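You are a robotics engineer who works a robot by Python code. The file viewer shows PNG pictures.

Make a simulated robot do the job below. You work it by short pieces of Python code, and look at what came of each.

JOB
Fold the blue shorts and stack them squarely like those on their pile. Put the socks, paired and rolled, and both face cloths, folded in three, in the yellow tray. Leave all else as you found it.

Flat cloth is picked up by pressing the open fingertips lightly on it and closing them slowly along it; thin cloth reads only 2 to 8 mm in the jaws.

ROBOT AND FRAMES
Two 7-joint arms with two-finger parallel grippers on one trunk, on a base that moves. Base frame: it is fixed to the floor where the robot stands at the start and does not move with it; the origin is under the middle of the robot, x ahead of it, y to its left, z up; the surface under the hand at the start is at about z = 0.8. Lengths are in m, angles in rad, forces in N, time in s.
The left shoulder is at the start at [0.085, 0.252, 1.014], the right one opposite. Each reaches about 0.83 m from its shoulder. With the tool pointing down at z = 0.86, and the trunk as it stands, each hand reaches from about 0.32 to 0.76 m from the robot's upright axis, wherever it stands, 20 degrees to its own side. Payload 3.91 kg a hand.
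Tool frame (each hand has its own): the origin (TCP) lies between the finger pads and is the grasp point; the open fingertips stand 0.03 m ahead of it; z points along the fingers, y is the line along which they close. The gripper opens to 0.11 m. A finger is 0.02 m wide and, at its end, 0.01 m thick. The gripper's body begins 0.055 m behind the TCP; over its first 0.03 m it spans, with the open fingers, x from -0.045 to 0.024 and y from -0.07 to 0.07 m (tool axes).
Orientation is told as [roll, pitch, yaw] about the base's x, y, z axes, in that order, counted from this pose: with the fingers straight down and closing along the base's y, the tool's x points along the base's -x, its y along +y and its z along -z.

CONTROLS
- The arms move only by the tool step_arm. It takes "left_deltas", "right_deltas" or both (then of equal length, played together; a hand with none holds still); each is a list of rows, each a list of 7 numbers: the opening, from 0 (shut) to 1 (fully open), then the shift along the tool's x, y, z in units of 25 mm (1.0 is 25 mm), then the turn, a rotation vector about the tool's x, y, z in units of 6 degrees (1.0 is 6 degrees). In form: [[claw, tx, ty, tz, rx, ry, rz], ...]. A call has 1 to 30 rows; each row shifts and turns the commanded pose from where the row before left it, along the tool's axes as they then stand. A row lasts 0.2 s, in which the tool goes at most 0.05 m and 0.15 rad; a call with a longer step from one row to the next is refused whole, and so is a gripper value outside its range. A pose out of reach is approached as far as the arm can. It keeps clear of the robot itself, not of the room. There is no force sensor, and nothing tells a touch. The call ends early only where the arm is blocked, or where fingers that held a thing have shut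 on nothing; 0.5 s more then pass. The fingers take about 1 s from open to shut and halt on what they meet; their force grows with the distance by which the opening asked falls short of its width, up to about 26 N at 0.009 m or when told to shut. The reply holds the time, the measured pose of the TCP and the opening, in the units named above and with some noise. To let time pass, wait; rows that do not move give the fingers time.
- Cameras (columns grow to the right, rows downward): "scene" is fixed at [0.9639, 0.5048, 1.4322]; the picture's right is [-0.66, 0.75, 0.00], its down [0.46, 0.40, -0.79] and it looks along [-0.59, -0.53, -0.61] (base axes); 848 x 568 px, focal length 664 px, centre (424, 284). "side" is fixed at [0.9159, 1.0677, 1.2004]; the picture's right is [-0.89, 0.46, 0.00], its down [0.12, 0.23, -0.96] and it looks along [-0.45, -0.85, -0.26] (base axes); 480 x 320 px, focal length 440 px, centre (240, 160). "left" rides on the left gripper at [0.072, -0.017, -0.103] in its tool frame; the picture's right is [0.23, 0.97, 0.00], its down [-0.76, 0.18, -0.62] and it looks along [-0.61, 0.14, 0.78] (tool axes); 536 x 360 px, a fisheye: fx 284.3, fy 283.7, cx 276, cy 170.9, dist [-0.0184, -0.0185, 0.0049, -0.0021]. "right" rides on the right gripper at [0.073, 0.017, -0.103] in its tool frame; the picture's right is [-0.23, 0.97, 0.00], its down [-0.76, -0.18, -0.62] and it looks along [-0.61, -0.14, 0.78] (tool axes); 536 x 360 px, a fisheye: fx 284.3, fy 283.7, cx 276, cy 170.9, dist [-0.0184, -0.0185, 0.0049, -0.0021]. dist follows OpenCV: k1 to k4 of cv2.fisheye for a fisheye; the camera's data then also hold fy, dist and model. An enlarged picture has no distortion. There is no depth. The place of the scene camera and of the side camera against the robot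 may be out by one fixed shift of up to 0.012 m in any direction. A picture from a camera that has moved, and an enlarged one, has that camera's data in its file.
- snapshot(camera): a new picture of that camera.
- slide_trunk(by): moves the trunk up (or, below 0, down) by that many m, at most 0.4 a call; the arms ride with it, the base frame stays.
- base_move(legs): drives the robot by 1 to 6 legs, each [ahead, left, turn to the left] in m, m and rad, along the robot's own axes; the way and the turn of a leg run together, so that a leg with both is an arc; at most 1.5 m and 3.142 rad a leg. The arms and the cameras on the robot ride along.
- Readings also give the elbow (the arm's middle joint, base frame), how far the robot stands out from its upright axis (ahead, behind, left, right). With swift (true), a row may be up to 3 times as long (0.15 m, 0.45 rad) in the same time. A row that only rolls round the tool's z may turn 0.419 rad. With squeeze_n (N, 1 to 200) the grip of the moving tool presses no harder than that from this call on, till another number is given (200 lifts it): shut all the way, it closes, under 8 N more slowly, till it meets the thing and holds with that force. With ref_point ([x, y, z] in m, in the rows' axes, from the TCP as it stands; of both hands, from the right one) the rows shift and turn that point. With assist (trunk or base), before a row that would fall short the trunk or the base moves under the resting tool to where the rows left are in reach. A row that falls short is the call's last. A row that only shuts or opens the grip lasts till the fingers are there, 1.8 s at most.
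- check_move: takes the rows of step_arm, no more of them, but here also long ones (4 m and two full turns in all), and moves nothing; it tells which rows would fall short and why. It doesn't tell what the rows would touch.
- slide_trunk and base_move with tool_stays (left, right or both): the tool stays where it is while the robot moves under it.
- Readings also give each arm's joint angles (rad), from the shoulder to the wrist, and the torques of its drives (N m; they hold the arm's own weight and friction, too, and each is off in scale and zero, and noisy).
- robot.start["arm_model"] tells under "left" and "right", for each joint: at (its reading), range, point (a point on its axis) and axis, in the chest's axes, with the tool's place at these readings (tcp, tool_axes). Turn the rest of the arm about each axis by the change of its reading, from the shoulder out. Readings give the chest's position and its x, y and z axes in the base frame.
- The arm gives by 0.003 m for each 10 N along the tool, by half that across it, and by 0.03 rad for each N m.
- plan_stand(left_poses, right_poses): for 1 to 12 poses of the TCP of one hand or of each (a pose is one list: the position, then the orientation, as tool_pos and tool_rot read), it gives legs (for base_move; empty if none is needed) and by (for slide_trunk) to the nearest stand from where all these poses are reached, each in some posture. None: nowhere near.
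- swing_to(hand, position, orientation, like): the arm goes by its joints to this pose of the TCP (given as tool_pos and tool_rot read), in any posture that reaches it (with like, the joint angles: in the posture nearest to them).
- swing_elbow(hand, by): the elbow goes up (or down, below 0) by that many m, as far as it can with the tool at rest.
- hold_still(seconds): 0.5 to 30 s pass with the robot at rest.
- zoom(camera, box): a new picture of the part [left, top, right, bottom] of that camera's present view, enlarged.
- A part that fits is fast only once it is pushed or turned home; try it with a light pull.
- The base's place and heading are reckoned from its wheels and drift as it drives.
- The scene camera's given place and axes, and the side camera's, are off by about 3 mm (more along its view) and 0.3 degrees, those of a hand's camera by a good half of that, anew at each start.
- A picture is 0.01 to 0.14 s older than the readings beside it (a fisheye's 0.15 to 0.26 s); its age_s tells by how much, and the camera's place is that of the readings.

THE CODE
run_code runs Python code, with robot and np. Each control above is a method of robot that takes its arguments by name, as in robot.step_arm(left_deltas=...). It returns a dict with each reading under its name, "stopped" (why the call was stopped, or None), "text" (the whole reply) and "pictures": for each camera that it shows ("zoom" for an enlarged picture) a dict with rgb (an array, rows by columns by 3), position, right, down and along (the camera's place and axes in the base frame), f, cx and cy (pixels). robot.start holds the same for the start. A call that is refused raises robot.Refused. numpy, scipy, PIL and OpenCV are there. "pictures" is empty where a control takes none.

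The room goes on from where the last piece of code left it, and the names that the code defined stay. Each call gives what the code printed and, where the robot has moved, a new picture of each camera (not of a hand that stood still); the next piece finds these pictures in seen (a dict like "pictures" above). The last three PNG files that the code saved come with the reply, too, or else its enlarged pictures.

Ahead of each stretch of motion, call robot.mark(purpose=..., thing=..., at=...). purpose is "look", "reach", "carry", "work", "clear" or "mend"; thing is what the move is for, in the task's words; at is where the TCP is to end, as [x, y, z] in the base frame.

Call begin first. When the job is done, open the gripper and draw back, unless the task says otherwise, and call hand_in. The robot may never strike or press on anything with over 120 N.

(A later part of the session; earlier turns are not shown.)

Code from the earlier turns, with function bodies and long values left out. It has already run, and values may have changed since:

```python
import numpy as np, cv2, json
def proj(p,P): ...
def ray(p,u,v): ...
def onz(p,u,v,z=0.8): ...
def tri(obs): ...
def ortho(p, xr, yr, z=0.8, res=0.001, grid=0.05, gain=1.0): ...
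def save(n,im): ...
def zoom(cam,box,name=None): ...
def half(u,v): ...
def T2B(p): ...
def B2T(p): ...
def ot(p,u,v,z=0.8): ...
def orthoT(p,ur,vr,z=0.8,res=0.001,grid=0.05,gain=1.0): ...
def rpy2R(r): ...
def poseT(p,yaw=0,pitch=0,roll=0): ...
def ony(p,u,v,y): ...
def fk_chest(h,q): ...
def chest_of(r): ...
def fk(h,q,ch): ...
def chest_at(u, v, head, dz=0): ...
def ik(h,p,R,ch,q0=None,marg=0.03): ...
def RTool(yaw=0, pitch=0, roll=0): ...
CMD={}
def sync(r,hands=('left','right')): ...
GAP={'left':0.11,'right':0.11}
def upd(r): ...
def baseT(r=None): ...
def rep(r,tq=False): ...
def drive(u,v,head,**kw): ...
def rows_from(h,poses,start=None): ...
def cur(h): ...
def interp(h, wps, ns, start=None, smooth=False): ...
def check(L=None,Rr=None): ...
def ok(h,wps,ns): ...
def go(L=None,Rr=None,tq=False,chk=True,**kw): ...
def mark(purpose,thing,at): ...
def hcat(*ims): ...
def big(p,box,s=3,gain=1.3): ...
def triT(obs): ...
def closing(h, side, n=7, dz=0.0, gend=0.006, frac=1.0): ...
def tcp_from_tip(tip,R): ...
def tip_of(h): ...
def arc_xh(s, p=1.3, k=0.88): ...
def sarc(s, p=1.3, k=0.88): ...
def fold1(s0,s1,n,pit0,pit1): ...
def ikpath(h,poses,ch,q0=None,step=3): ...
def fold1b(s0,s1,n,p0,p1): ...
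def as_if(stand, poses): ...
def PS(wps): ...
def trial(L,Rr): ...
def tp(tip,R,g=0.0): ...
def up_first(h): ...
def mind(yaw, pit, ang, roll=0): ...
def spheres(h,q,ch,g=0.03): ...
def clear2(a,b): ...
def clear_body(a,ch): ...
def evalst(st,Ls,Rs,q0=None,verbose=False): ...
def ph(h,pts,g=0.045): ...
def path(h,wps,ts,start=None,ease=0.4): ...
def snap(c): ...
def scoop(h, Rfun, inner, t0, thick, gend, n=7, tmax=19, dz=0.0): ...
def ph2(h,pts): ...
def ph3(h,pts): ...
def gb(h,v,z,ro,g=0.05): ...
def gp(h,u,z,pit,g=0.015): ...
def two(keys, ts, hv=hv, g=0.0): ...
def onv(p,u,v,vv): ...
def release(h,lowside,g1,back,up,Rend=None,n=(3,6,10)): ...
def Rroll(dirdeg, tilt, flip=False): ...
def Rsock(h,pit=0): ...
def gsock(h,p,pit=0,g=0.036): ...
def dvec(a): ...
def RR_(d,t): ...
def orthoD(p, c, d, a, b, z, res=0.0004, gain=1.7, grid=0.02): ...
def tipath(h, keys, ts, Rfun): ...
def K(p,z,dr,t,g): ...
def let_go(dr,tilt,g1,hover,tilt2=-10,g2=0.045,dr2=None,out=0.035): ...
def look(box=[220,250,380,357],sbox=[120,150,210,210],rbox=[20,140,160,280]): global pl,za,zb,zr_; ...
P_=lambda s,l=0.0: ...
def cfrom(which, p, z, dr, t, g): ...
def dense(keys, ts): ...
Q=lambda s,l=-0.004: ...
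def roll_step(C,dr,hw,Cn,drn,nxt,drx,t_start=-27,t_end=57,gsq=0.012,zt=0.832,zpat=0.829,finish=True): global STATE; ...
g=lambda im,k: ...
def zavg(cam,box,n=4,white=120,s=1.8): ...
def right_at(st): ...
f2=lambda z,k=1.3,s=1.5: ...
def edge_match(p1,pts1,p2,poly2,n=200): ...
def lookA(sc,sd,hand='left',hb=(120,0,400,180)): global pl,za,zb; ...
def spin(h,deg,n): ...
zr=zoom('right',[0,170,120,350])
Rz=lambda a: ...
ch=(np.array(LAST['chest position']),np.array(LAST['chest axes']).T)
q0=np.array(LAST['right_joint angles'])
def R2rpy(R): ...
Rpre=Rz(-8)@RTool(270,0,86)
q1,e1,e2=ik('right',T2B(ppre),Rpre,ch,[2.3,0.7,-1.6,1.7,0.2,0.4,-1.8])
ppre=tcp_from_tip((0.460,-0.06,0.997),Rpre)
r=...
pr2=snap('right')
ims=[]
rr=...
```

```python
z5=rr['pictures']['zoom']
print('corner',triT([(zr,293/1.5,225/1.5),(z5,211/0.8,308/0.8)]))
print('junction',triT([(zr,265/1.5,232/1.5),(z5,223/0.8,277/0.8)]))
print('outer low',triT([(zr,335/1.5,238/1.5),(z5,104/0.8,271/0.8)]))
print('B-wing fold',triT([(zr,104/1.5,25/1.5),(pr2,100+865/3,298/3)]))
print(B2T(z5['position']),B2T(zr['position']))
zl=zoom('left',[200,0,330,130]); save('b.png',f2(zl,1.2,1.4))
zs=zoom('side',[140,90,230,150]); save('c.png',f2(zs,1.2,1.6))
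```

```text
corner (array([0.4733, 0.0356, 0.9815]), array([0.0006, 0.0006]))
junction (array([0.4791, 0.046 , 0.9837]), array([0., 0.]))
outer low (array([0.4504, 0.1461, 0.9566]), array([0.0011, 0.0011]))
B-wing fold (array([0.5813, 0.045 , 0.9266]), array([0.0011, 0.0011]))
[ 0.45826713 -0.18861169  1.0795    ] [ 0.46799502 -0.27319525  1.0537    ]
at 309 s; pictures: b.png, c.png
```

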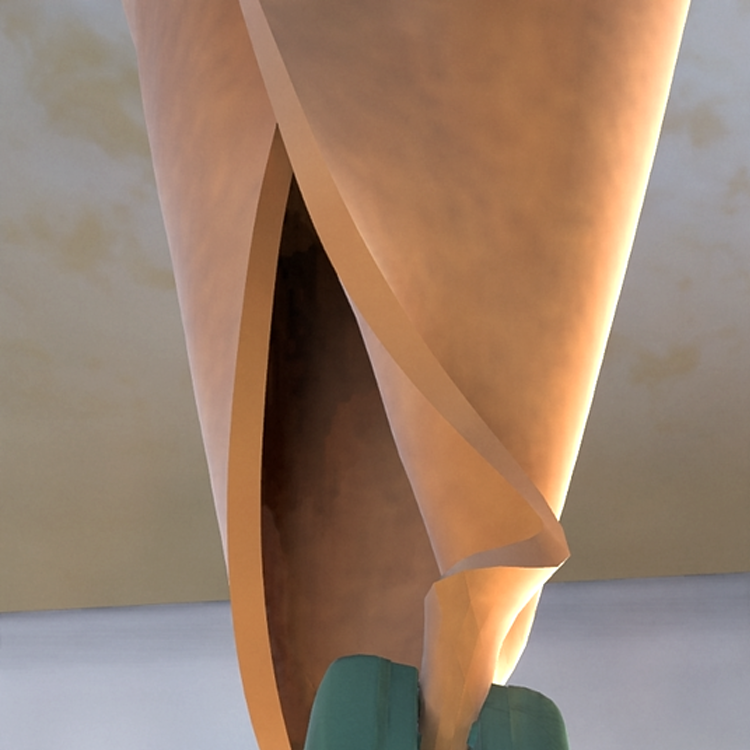

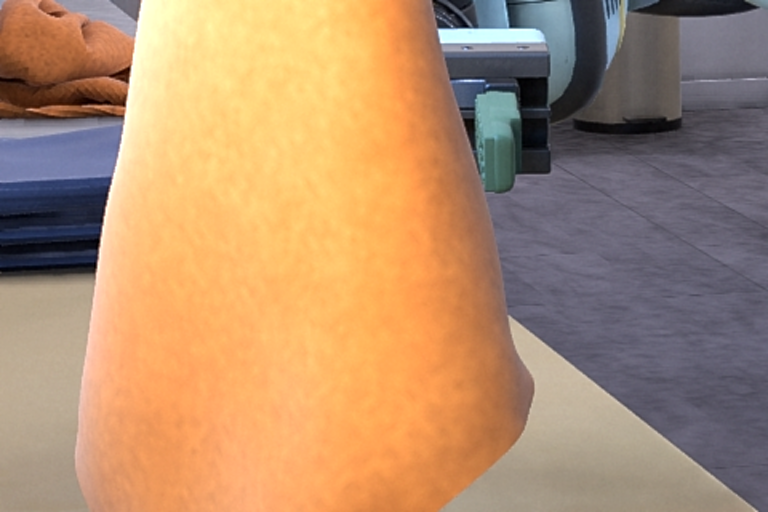

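```python
Rg=Rz(-5)@RTool(270,0,90)
Rr=path('right',[tp((0.466,0.01,0.99),Rg,0.028),tp((0.4695,0.052,0.988),Rg,0.026)],[4,8])
mark('reach','orange face cloth',B2T(Rr[-1][0])); r=go(None,Rr)
z6=zoom('right',[215,60,345,190]); save('a.png',f2(z6,1.2,1.6))
```

```text
t=311.1 stop=None base=[-0.0597 -0.0277  0.177 ] chest=[ 0.01  -0.03   1.027]
 l T=[0.4984 0.0938 1.2562] gap=0.0056 err(mm)=[ 0.2  0.  -0.3] rot=0.1 q=[ 2.87  0.28 -1.32  1.09 -1.52  1.94 -2.56]
 r T=[0.4672 0.0222 0.9882] gap=0.0252 err(mm)=[0.3 0.1 0.2] rot=0.3 q=[ 2.16  0.61 -1.62  1.83  0.18  0.26 -1.79]
at 311 s; pictures: scene, right, side, a.png
```

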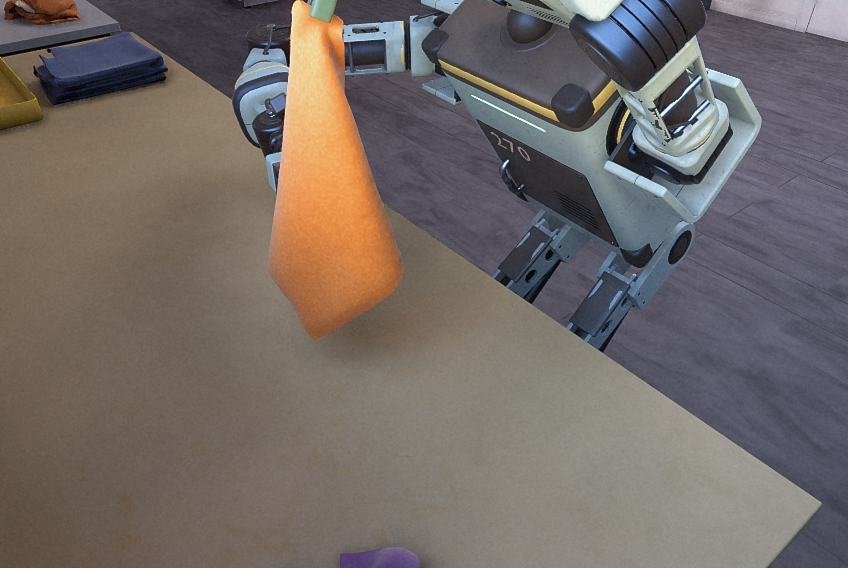

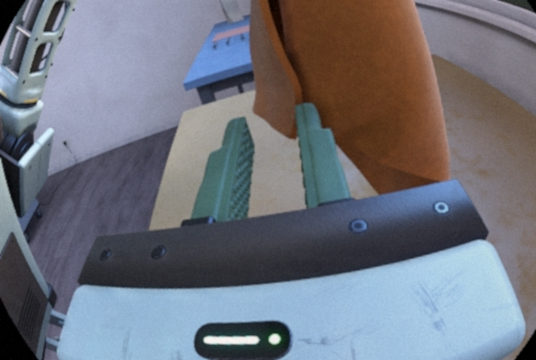

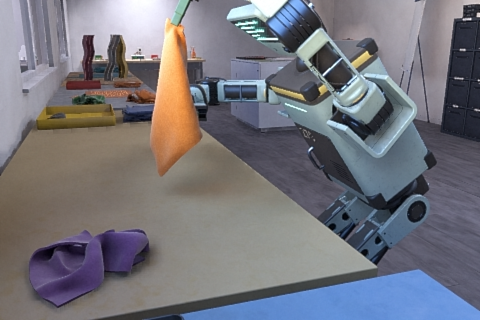

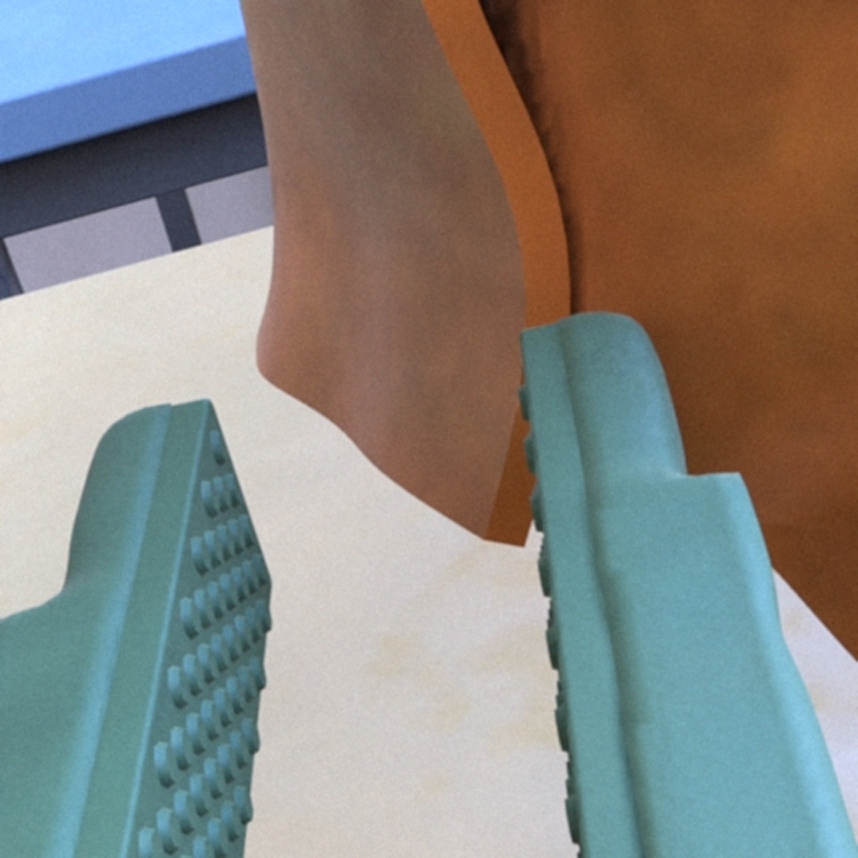

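```python
print(triT([(z6,507/1.6,543/1.6),(z5,206/0.8,308/0.8)]),triT([(z6,507/1.6,543/1.6),(zr,293/1.5,225/1.5)]))
print('dist by thickness',0.0043*z6['f']/(41/1.6), 0.0043*z5['f']/(15.5/0.8), B2T(z6['position']))
for v_ in (0.04,0.05,0.06,0.07): print(onv(z6,507/1.6,543/1.6,v_),onv(z6,548/1.6,290/1.6,v_))
p,R,g_=cur('right')
for sy in (-1,1):
    for sx in (-1,1):
        X=T2B(p)+R@np.array([sx*0.01,sy*0.0126,0.03]); print(sx,sy,np.round(B2T(X),4),np.round(np.array(proj(z6,X))*1.6))
zl2=zoom('left',[200,0,330,130]); save('b.png',hcat(f2(zl,1.2,1.0),f2(zl2,1.2,1.0)))
```

```text
(array([0.4757, 0.0647, 0.969 ]), array([0.0011, 0.0011])) (array([0.4747, 0.0501, 0.9779]), array([0.0018, 0.0018]))
dist by thickness 0.18215219512195122 0.2731581935483871 [ 0.47443975 -0.08135804  1.0612    ]
[0.476 0.04  0.984] [0.484 0.04  1.005]
[0.477 0.05  0.978] [0.484 0.05  1.   ]
[0.477 0.06  0.972] [0.485 0.06  0.996]
[0.477 0.07  0.965] [0.486 0.07  0.991]
-1 -1 [0.4569 0.0531 0.978 ] [292. 577.]
1 -1 [0.4569 0.0531 0.998 ] [229. 383.]
-1 1 [0.4821 0.0509 0.978 ] [565. 522.]
1 1 [0.4821 0.0509 0.998 ] [524. 319.]
at 311 s; pictures: b.png
```

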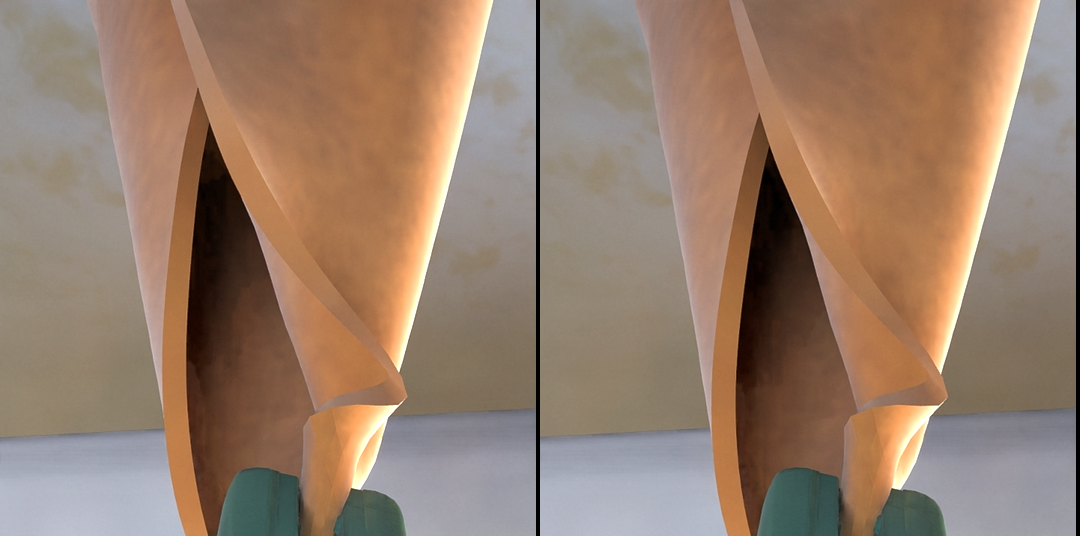

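```python
Rr=path('right',[tp((0.472,0.036,0.986),Rg,0.026),tp((0.4805,0.034,0.981),Rg,0.026)],[2,4])
mark('reach','orange face cloth',B2T(Rr[-1][0])); r=go(None,Rr)
z7=zoom('right',[215,60,345,190]); save('a.png',f2(z7,1.2,1.6))
zl3=zoom('left',[200,0,330,130]); save('b.png',hcat(f2(zl2,1.2,1.0),f2(zl3,1.2,1.0)))
```

```text
t=312.6 stop=None base=[-0.0597 -0.0277  0.177 ] chest=[ 0.01  -0.03   1.027]
 l T=[0.4986 0.094  1.2561] gap=0.0056 err(mm)=[ 0.4  0.2 -0.4] rot=0.2 q=[ 2.87  0.28 -1.32  1.09 -1.52  1.94 -2.56]
 r T=[0.4779 0.0041 0.9806] gap=0.0252 err(mm)=[-0.  -0.  -0.4] rot=0.2 q=[ 2.16  0.64 -1.65  1.8   0.21  0.32 -1.83]
at 313 s; pictures: scene, right, side, a.png, b.png
```

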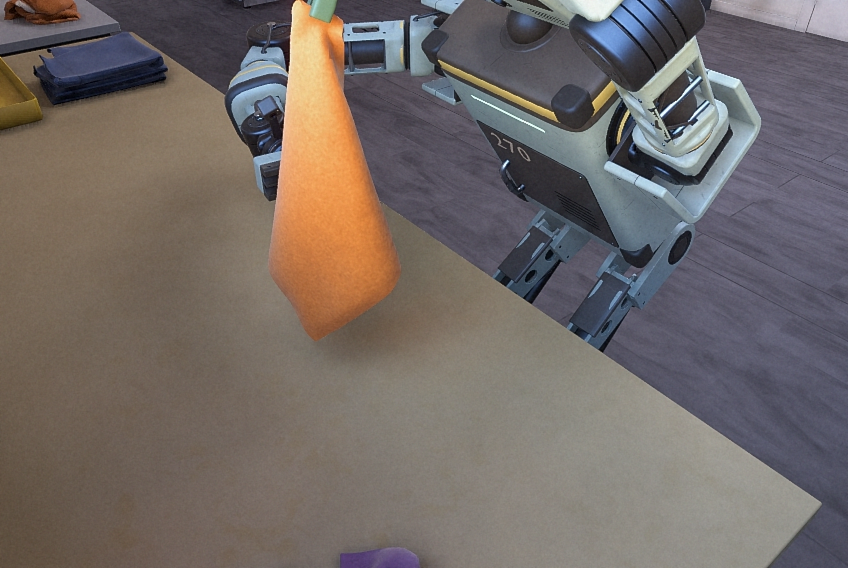

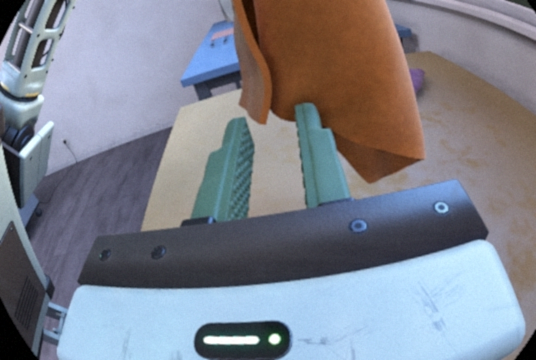

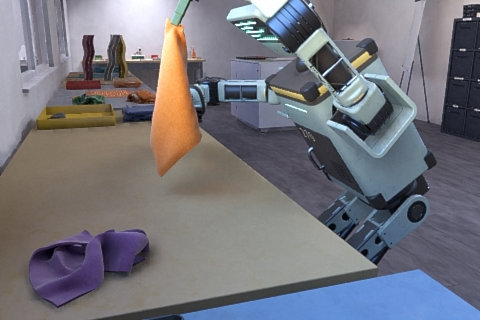

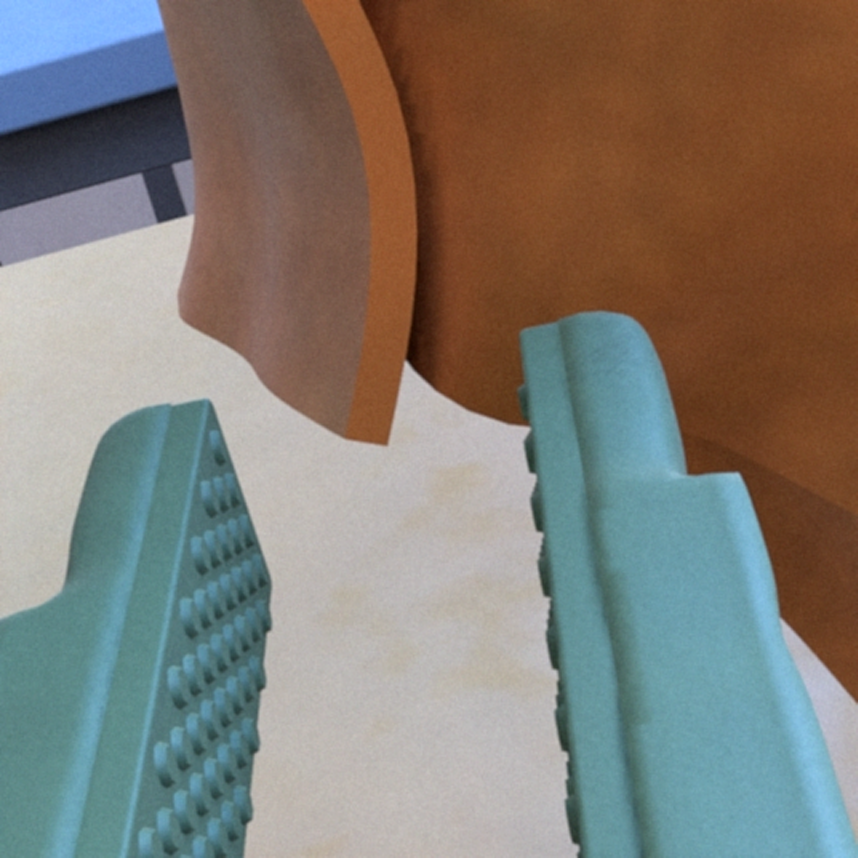

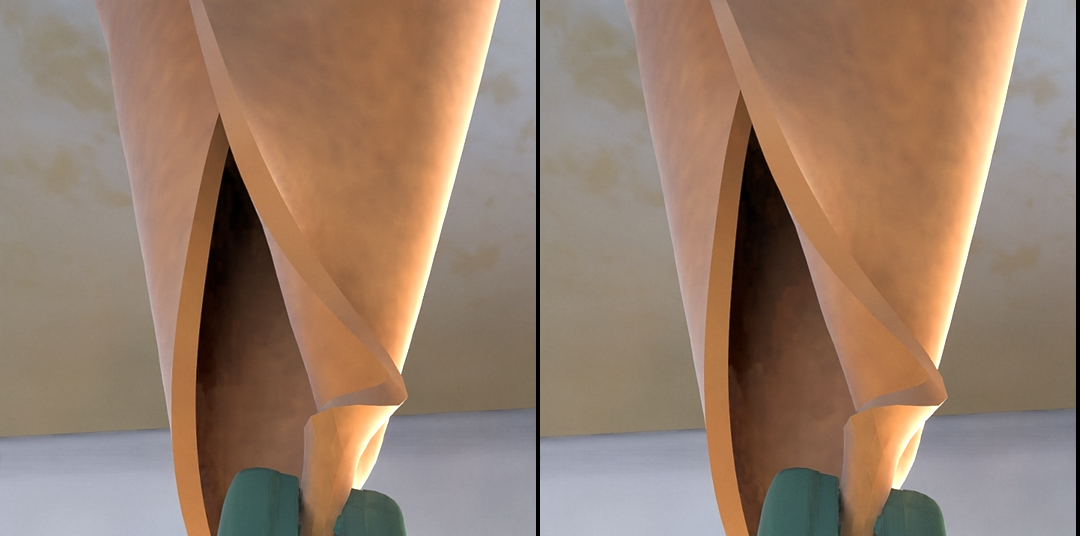

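```python
print(triT([(z7,367/1.6,441/1.6),(z5,206/0.8,308/0.8)]))
for v_ in (0.03,0.04,0.05): print(onv(z7,367/1.6,441/1.6,v_),onv(z7,393/1.6,230/1.6,v_))
Rr=path('right',[tp((0.4795,0.062,0.984),Rg,0.026)],[4])
mark('reach','orange face cloth',B2T(Rr[-1][0])); r=go(None,Rr)
z8=zoom('right',[215,60,345,190]); save('a.png',f2(z8,1.2,1.6))
```

```text
(array([0.4753, 0.0604, 0.9699]), array([0.0015, 0.0015]))
[0.478 0.03  0.985] [0.484 0.03  1.002]
[0.477 0.04  0.979] [0.484 0.04  0.998]
[0.477 0.05  0.974] [0.484 0.05  0.994]
t=314.4 stop=None base=[-0.0597 -0.0277  0.177 ] chest=[ 0.01  -0.03   1.027]
 l T=[0.4984 0.0938 1.2562] gap=0.0056 err(mm)=[ 0.2  0.  -0.3] rot=0.1 q=[ 2.87  0.28 -1.32  1.09 -1.52  1.94 -2.56]
 r T=[0.4766 0.0316 0.9845] gap=0.0252 err(mm)=[-0.3 -0.5  0.5] rot=0.3 q=[ 2.16  0.57 -1.63  1.78  0.2   0.27 -1.82]
at 314 s; pictures: scene, right, side, a.png
```

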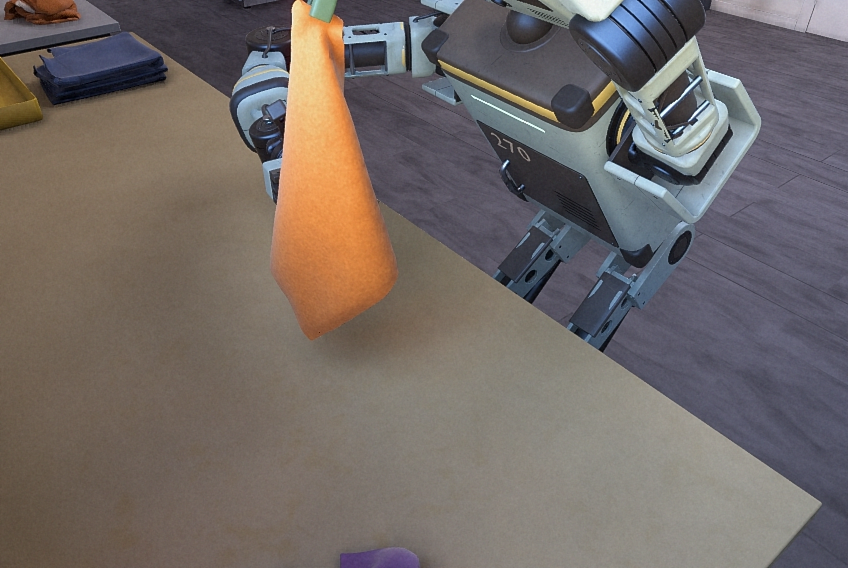

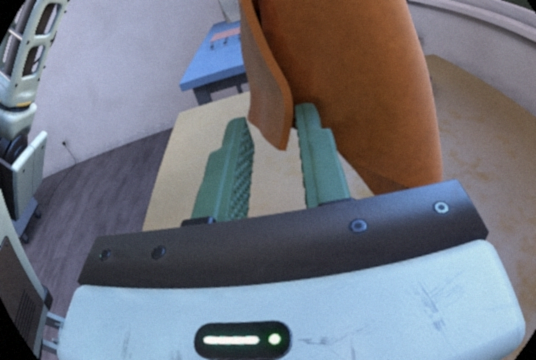

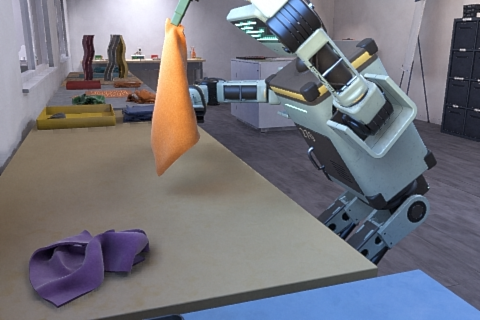

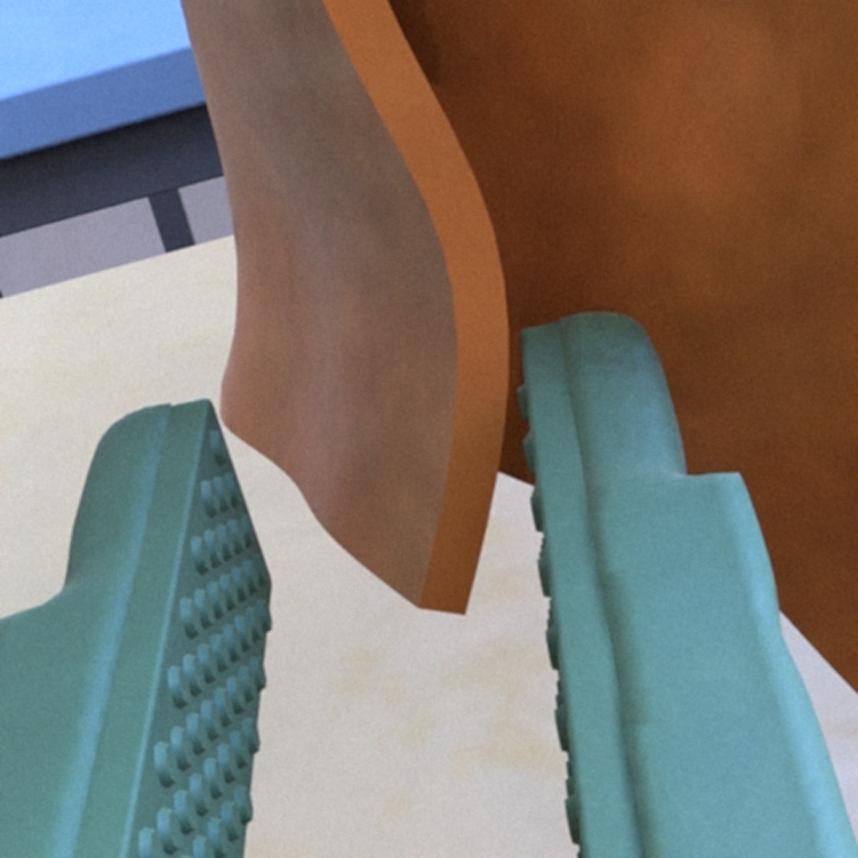

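```python
print(triT([(z7,367/1.6,441/1.6),(z8,443/1.6,611/1.6)]))
Rr=path('right',[tp((0.4815,0.070,0.982),Rg,0.022)],[2]); 
p_=B2T(Rr[-1][0]); y_=B2T(Rg[:,1]); y_=y_*np.sign(y_[0])
for gi in (0.016,0.010,0.003,0.0,0.0): Rr.append((T2B(p_+y_*(0.022-max(gi,0.004))/2*0.8),Rg,gi))
mark('reach','orange face cloth',B2T(Rr[-1][0])); r=go(None,Rr)
z8=zoom('right',[215,60,345,190]); save('a.png',f2(z8,1.2,1.6))
```

```text
(array([0.478 , 0.0534, 0.9725]), array([0.0015, 0.0015]))
t=321.1 stop=None base=[-0.0597 -0.0277  0.177 ] chest=[ 0.01  -0.03   1.027]
 l T=[0.4985 0.0939 1.2562] gap=0.0056 err(mm)=[ 0.3  0.1 -0.3] rot=0.1 q=[ 2.87  0.28 -1.32  1.09 -1.52  1.94 -2.56]
 r T=[0.4856 0.0395 0.9817] gap=0.0038 err(mm)=[-0.5  0.1 -0.3] rot=0.2 q=[ 2.15  0.53 -1.63  1.73  0.2   0.29 -1.81]
at 321 s; pictures: scene, right, side, a.png
```

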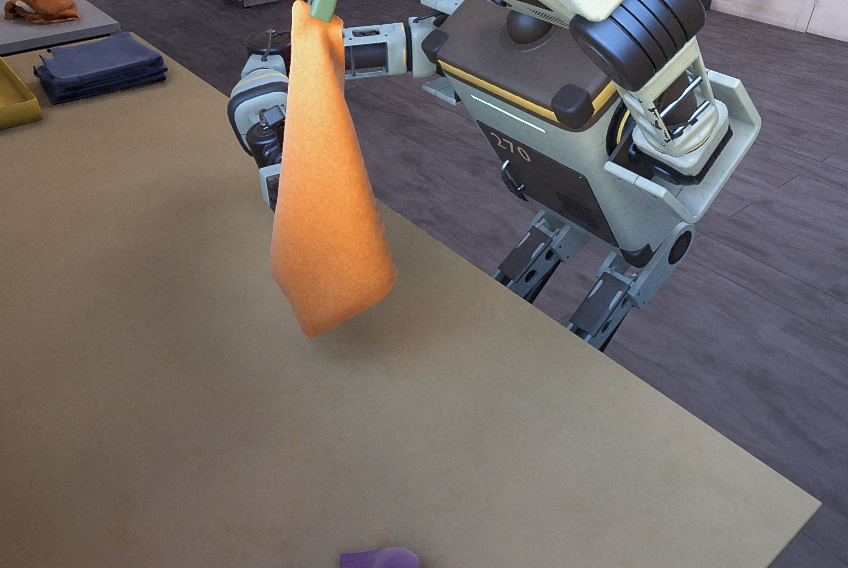

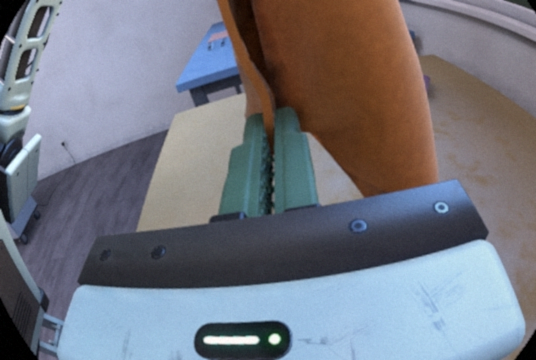

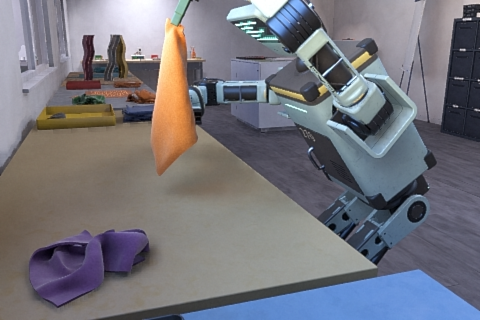

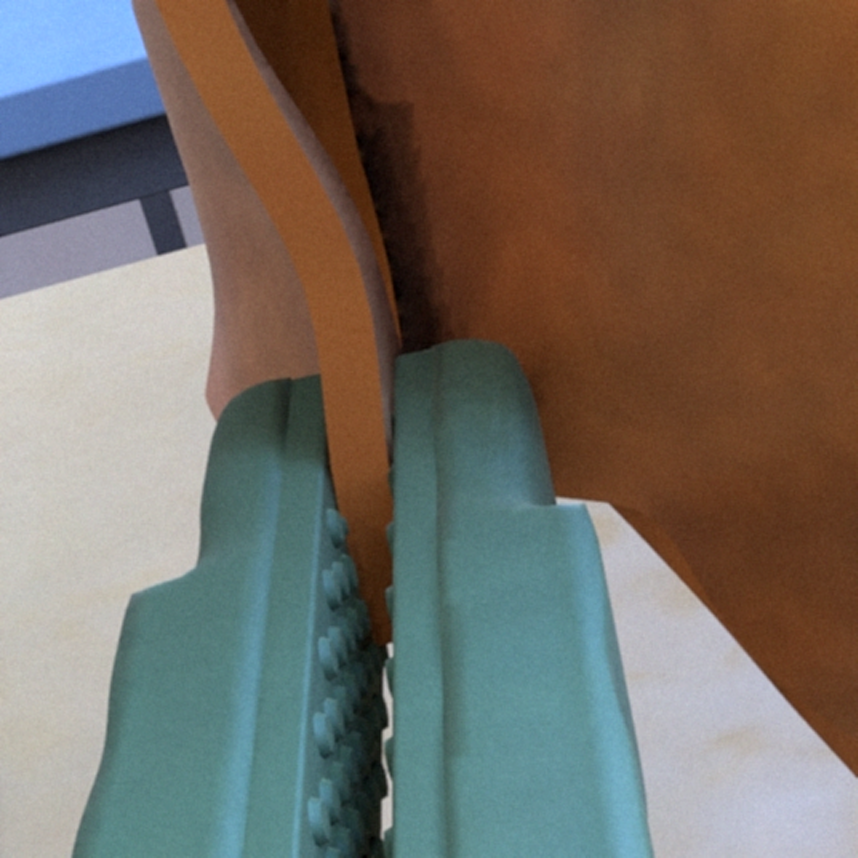

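```python
GAP['right']=0.0
L=path('left',[tp((0.50,0.105,1.205),RTool(22,20,0)),tp((0.49,0.115,1.17),RTool(58,12,-12)),tp((0.48,0.115,1.14),RTool(90,5,-25))],[5,11,17])
Rr=path('right',[tp((0.49,-0.015,0.998),RTool(270,0,74)),tp((0.485,-0.10,1.06),RTool(270,0,44)),tp((0.48,-0.135,1.14),RTool(270,5,15))],[5,11,17])
print([round(float(np.linalg.norm(a[0]+0.03*a[1][:,2]-b[0]-0.03*b[1][:,2])),3) for a,b in zip(L,Rr)])
print(evalst(tuple(baseT()),L,Rr),trial(L,Rr))
```

```text
[0.247, 0.244, 0.241, 0.24, 0.239, 0.239, 0.239, 0.239, 0.24, 0.241, 0.242, 0.241, 0.24, 0.241, 0.243, 0.247, 0.25]
[0.    0.157 0.188 1.073] every row is in reach
at 321 s; pictures: scene, side
```

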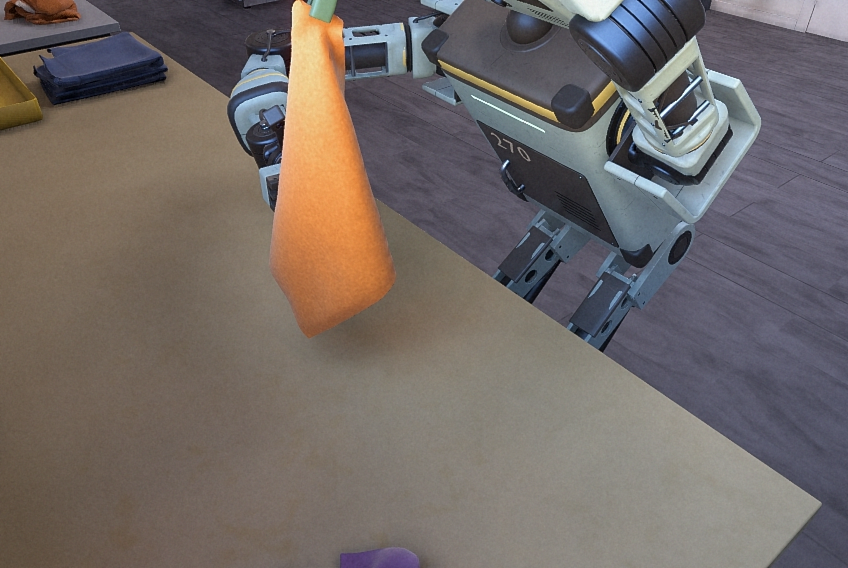

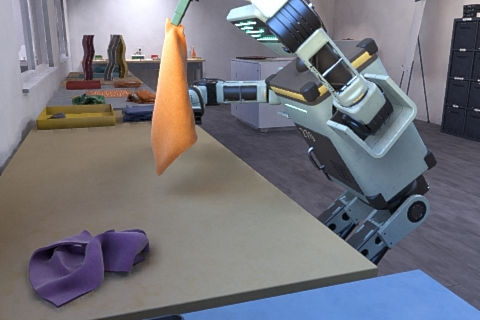

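```python
mark('work','orange face cloth',B2T(Rr[-1][0])); r=go(L,Rr)
za=zoom('scene',[130,0,490,340],'a.png')
```

```text
t=325.2 stop=None base=[-0.0597 -0.0277  0.177 ] chest=[ 0.011 -0.03   1.025]
 l T=[0.4781 0.1278 1.1675] gap=0.0053 err(mm)=[0.7 0.1 0.4] rot=0.2 q=[ 2.66  0.58 -1.29  1.32 -1.06  1.77 -0.58]
 r T=[ 0.477  -0.1421  1.1692] gap=0.0038 err(mm)=[-0.4  0.6  0.3] rot=0.4 q=[ 2.96  0.42 -1.77  1.24 -0.83  1.66 -0.67]
at 325 s; pictures: scene, right, left, side, a.png
```

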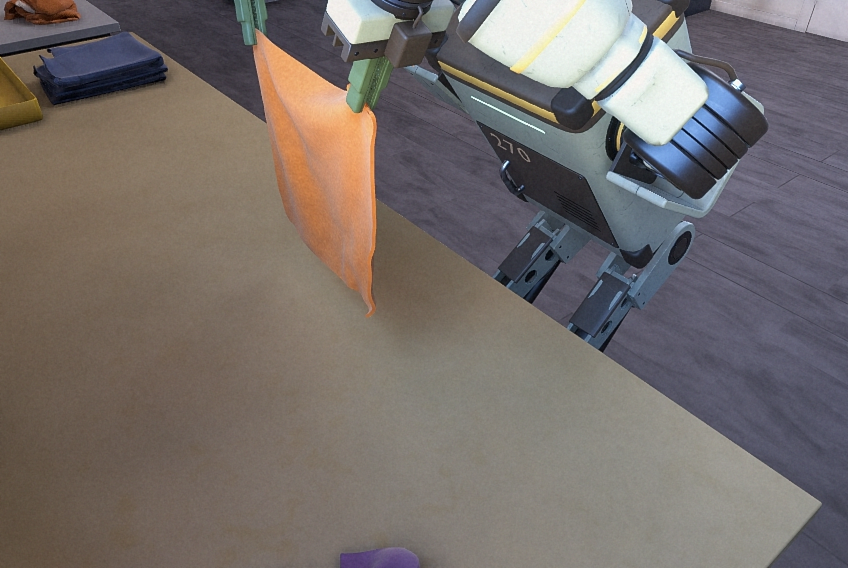

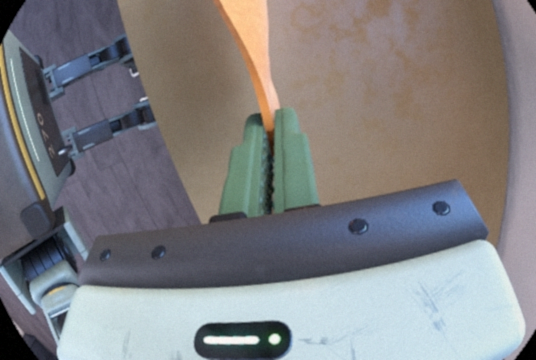

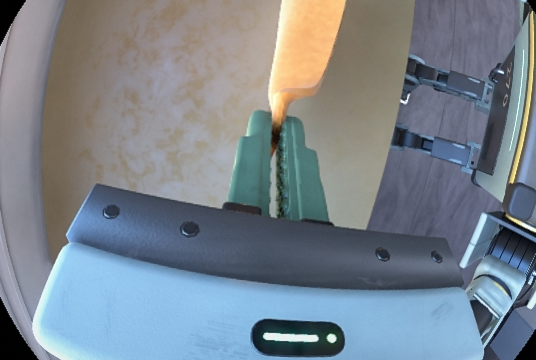

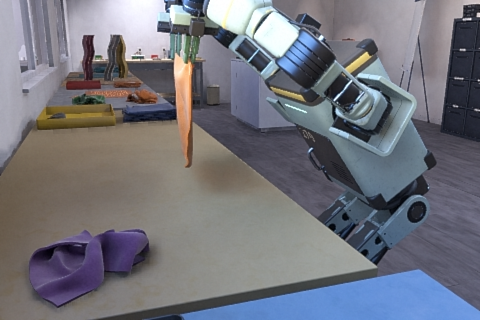

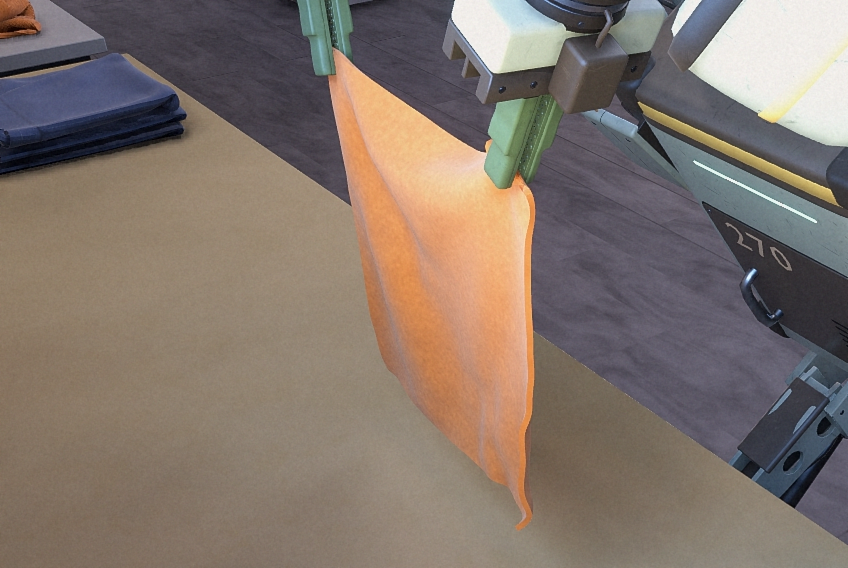

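```python
zs=zoom('side',[120,40,255,180]); save('b.png',f2(zs,1.1,2.4)); print(zs['rgb'].shape)
for h in ('left','right'):
    X=T2B(tip_of(h)); print(h,tip_of(h).round(4),np.round(proj(za,X)),np.round(np.array(proj(zs,X))*2.4))
```

```text
(320, 480, 3)
left [0.48  0.115 1.14 ] [548. 201.] [630. 141.]
right [ 0.48  -0.135  1.14 ] [359.  96.] [532. 117.]
at 328 s; pictures: b.png
```

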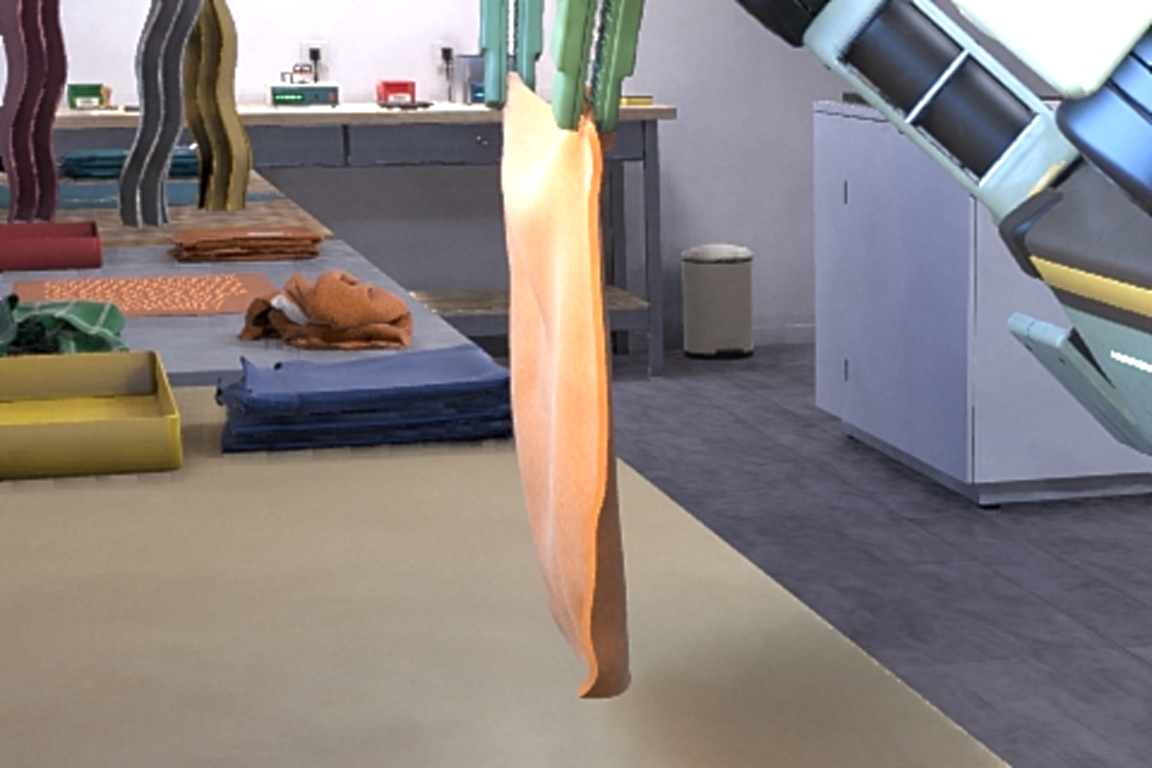

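```python
TL=triT([(za,512,184),(zs,590/2.4,130/2.4)]); TR=triT([(za,334,68),(zs,512/2.4,100/2.4)])
BL=triT([(za,518,528),(zs,580/2.4,695/2.4)])
print(TL,TR,BL)
for u_ in (0.48,0.49,0.50,0.51):
    d=B2T(ray(za,386,366)); o=B2T(za['position']); print((o+d*(u_-o[0])/d[0]).round(3))
```

```text
(array([0.4924, 0.0916, 1.1452]), array([0.0017, 0.0017])) (array([ 0.4816, -0.1737,  1.15  ]), array([0.0032, 0.0032])) (array([0.5106, 0.1038, 0.8777]), array([0.0019, 0.0019]))
[ 0.48  -0.157  0.884]
[ 0.49  -0.136  0.898]
[ 0.5   -0.114  0.913]
[ 0.51  -0.093  0.927]
at 328 s; pictures: none, as the robot has not moved
```

```python
def both(keys,ts,vc,hw=0.1265,yl=90,yr=270):
    # keys: (u,z,pitch,rollL,rollR,gap)
    L=path('left',[tp((k[0],vc+hw,k[1]),RTool(yl,k[2],k[3]),k[5]) for k in keys],ts)
    Rr=path('right',[tp((k[0],vc-hw,k[1]),RTool(yr,k[2],k[4]),k[5]) for k in keys],ts)
    return L,Rr
def lowest(poses):
    c=np.array([[x,y,z] for x in(-0.045,0.024) for y in(-0.07,0.07) for z in(-0.055,-0.085)]+[[0.10,s*0.04,-0.103] for s in(-1,1)])
    return round(min((p+c@R.T)[:,2].min() for p,R,_ in poses),4)
L,Rr=both([(0.478,1.085,0,-25,15,0),(0.51,1.045,-5,-25,15,0),(0.575,0.985,-6,-24,14,0),(0.655,0.90,0,-22,12,0)],[2,5,9,15],-0.01)
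print(evalst(tuple(baseT()),L,Rr),trial(L,Rr))
mark('work','orange face cloth',B2T(Rr[-1][0])); r=go(L,Rr)
za=zoom('scene',[130,130,460,400],'a.png'); zs=zoom('side',[90,120,240,220]); save('b.png',f2(zs,1.1,2))
```

```text
[0.    0.143 0.205 0.195] every row is in reach
t=331.7 stop=None base=[-0.0597 -0.0277  0.177 ] chest=[ 0.011 -0.03   1.025]
 l T=[0.6551 0.1279 0.9277] gap=0.0053 err(mm)=[ 0.1  0.1 -0.1] rot=0.2 q=[ 2.3   0.19 -1.44  0.49 -1.28  1.62 -1.24]
 r T=[ 0.6544 -0.1434  0.9288] gap=0.0038 err(mm)=[-0.6 -0.6 -0.5] rot=0.2 q=[ 2.36 -0.04 -1.76  0.23 -1.14  1.65 -1.27]
at 332 s; pictures: scene, right, left, side, a.png, b.png
```

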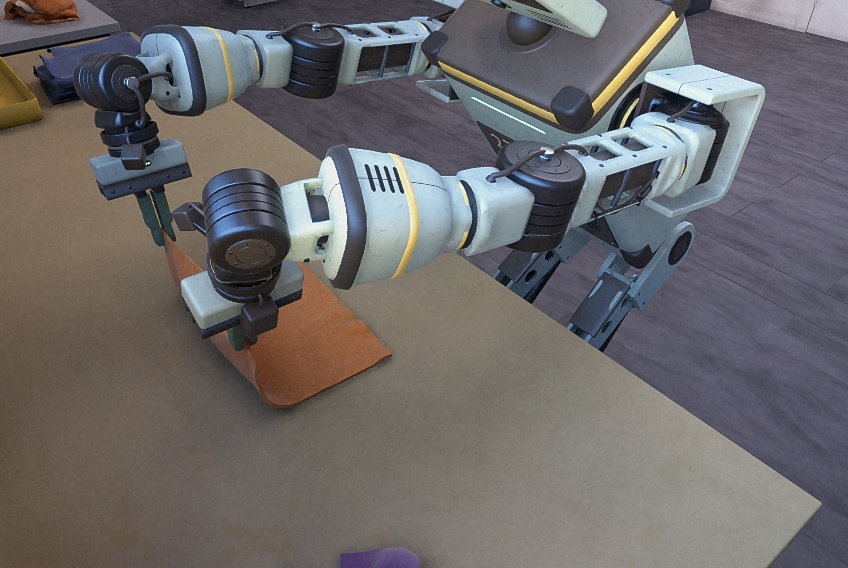

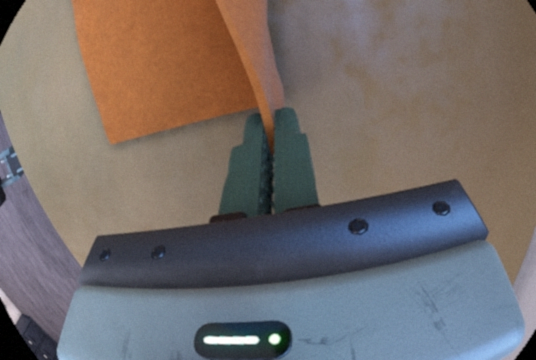

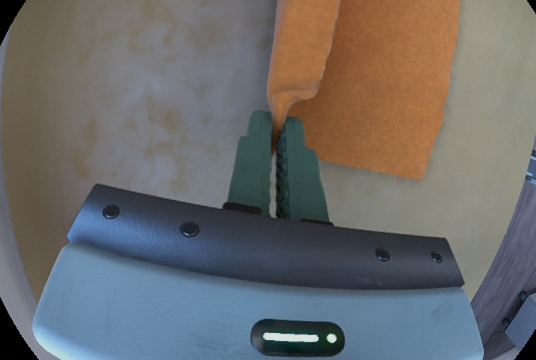

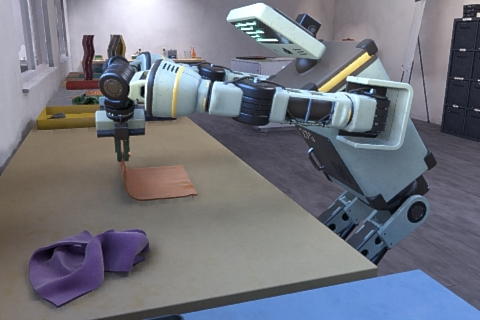

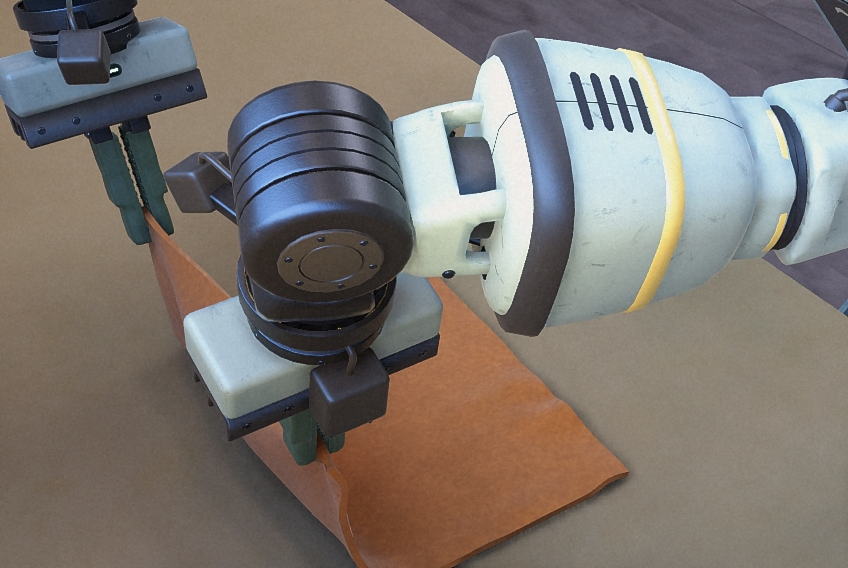

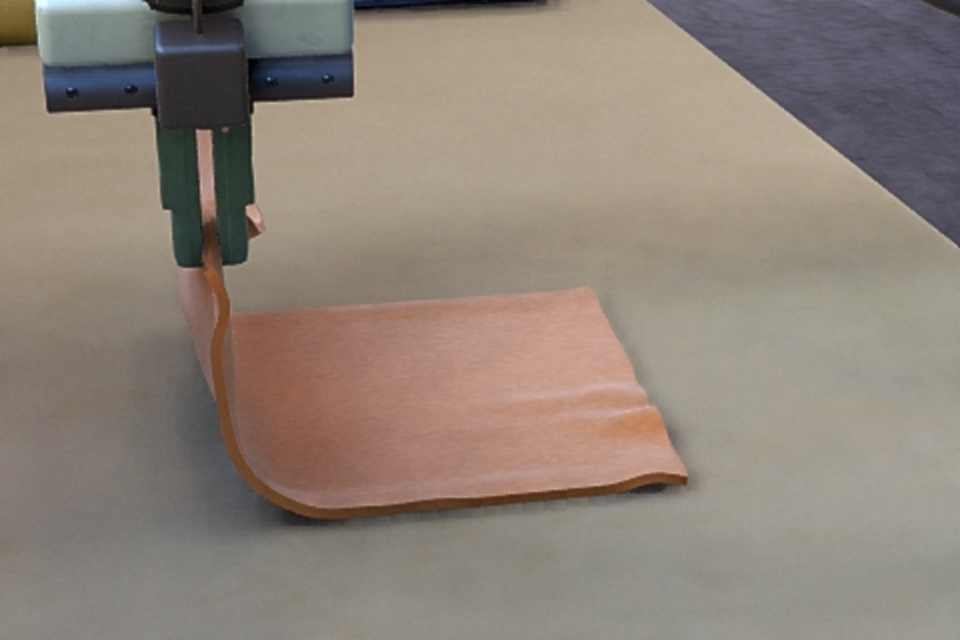

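```python
pl=snap('left'); pr_=snap('right')
a=orthoT(pl,(0.43,0.72),(0.0,0.2),z=0.801,res=0.0005,grid=0.02,gain=1.3); b=orthoT(pr_,(0.43,0.72),(-0.2,0.0),z=0.801,res=0.0005,grid=0.02,gain=1.3)
save('o.png',hcat(a,b))
print(ot(pl,419,179,0.802),ot(pl,305,160,0.801),ot(pr_,113,144,0.802),ot(pr_,245,112,0.801))
# left side edge profile in the side camera
prof=[(687,482),(650,478),(600,490),(500,499),(400,508),(330,514),(290,508),(255,485),(232,450),(220,400),(217,350),(224,305),(210,268)]
P=np.array([onv(zs,x/2,y/2,0.105) for x,y in prof]); print(P[[0,5,-1]],np.linalg.norm(np.diff(P,axis=0),axis=1).sum())
```

```text
[0.4817 0.1509 0.802 ] [0.6106 0.1554 0.801 ] [ 0.4669 -0.1445  0.802 ] [ 0.618  -0.1485  0.801 ]
[[0.487 0.105 0.796]
 [0.635 0.105 0.799]
 [0.675 0.105 0.906]] 0.2768429099227389
at 332 s; pictures: o.png
```

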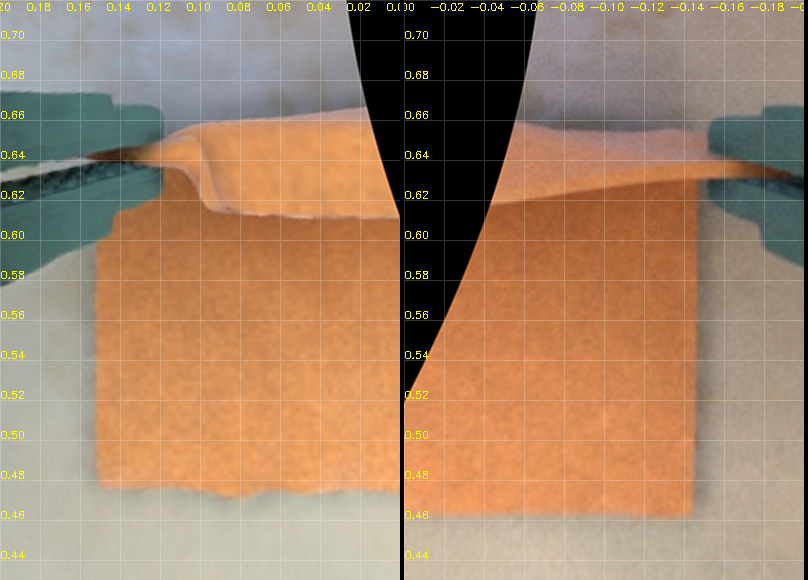

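```python
L=path('left',[tp((0.651,0.121,0.872),RTool(90,16,-19)),tp((0.628,0.126,0.842),RTool(90,34,-15)),tp((0.603,0.128,0.817),RTool(90,46,-12))],[3,6,10])
Rr=path('right',[tp((0.645,-0.136,0.872),RTool(270,16,9)),tp((0.615,-0.135,0.842),RTool(270,34,6)),tp((0.585,-0.135,0.817),RTool(270,46,4))],[3,6,10])
print(evalst(tuple(baseT()),L,Rr),trial(L,Rr),lowest(L),lowest(Rr))
mark('work','orange face cloth',B2T(Rr[-1][0])); r=go(L,Rr)
def lookC(sc=[170,230,440,430],sd=[95,135,215,215]):
    global za,zs,pl,pr_
    za=zoom('scene',sc); zs=zoom('side',sd); pl=snap('left'); pr_=snap('right')
    save('z1.png',hcat(f2(za,1.15,0.85),f2(zs,1.1,1.5))); save('z2.png',hcat(big(pl,(100,0,436,220),2,1.2),big(pr_,(100,0,436,220),2,1.2)))
lookC()
```

```text
[0.    0.097 0.158 0.703] every row is in reach 0.8161 0.8225
t=334.6 stop=None base=[-0.0597 -0.0277  0.177 ] chest=[ 0.011 -0.03   1.024]
 l T=[0.5823 0.132  0.8376] gap=0.0046 err(mm)=[ 0.9 -0.4  0.2] rot=0.2 q=[ 2.19  0.74 -1.72  1.88 -2.38  1.03 -0.06]
 r T=[ 0.5632 -0.1361  0.8378] gap=0.0038 err(mm)=[-0.2  0.4  0. ] rot=0.2 q=[ 2.54  0.45 -2.14  1.89 -2.3   1.01  0.25]
at 335 s; pictures: scene, right, left, side, z1.png, z2.png
```

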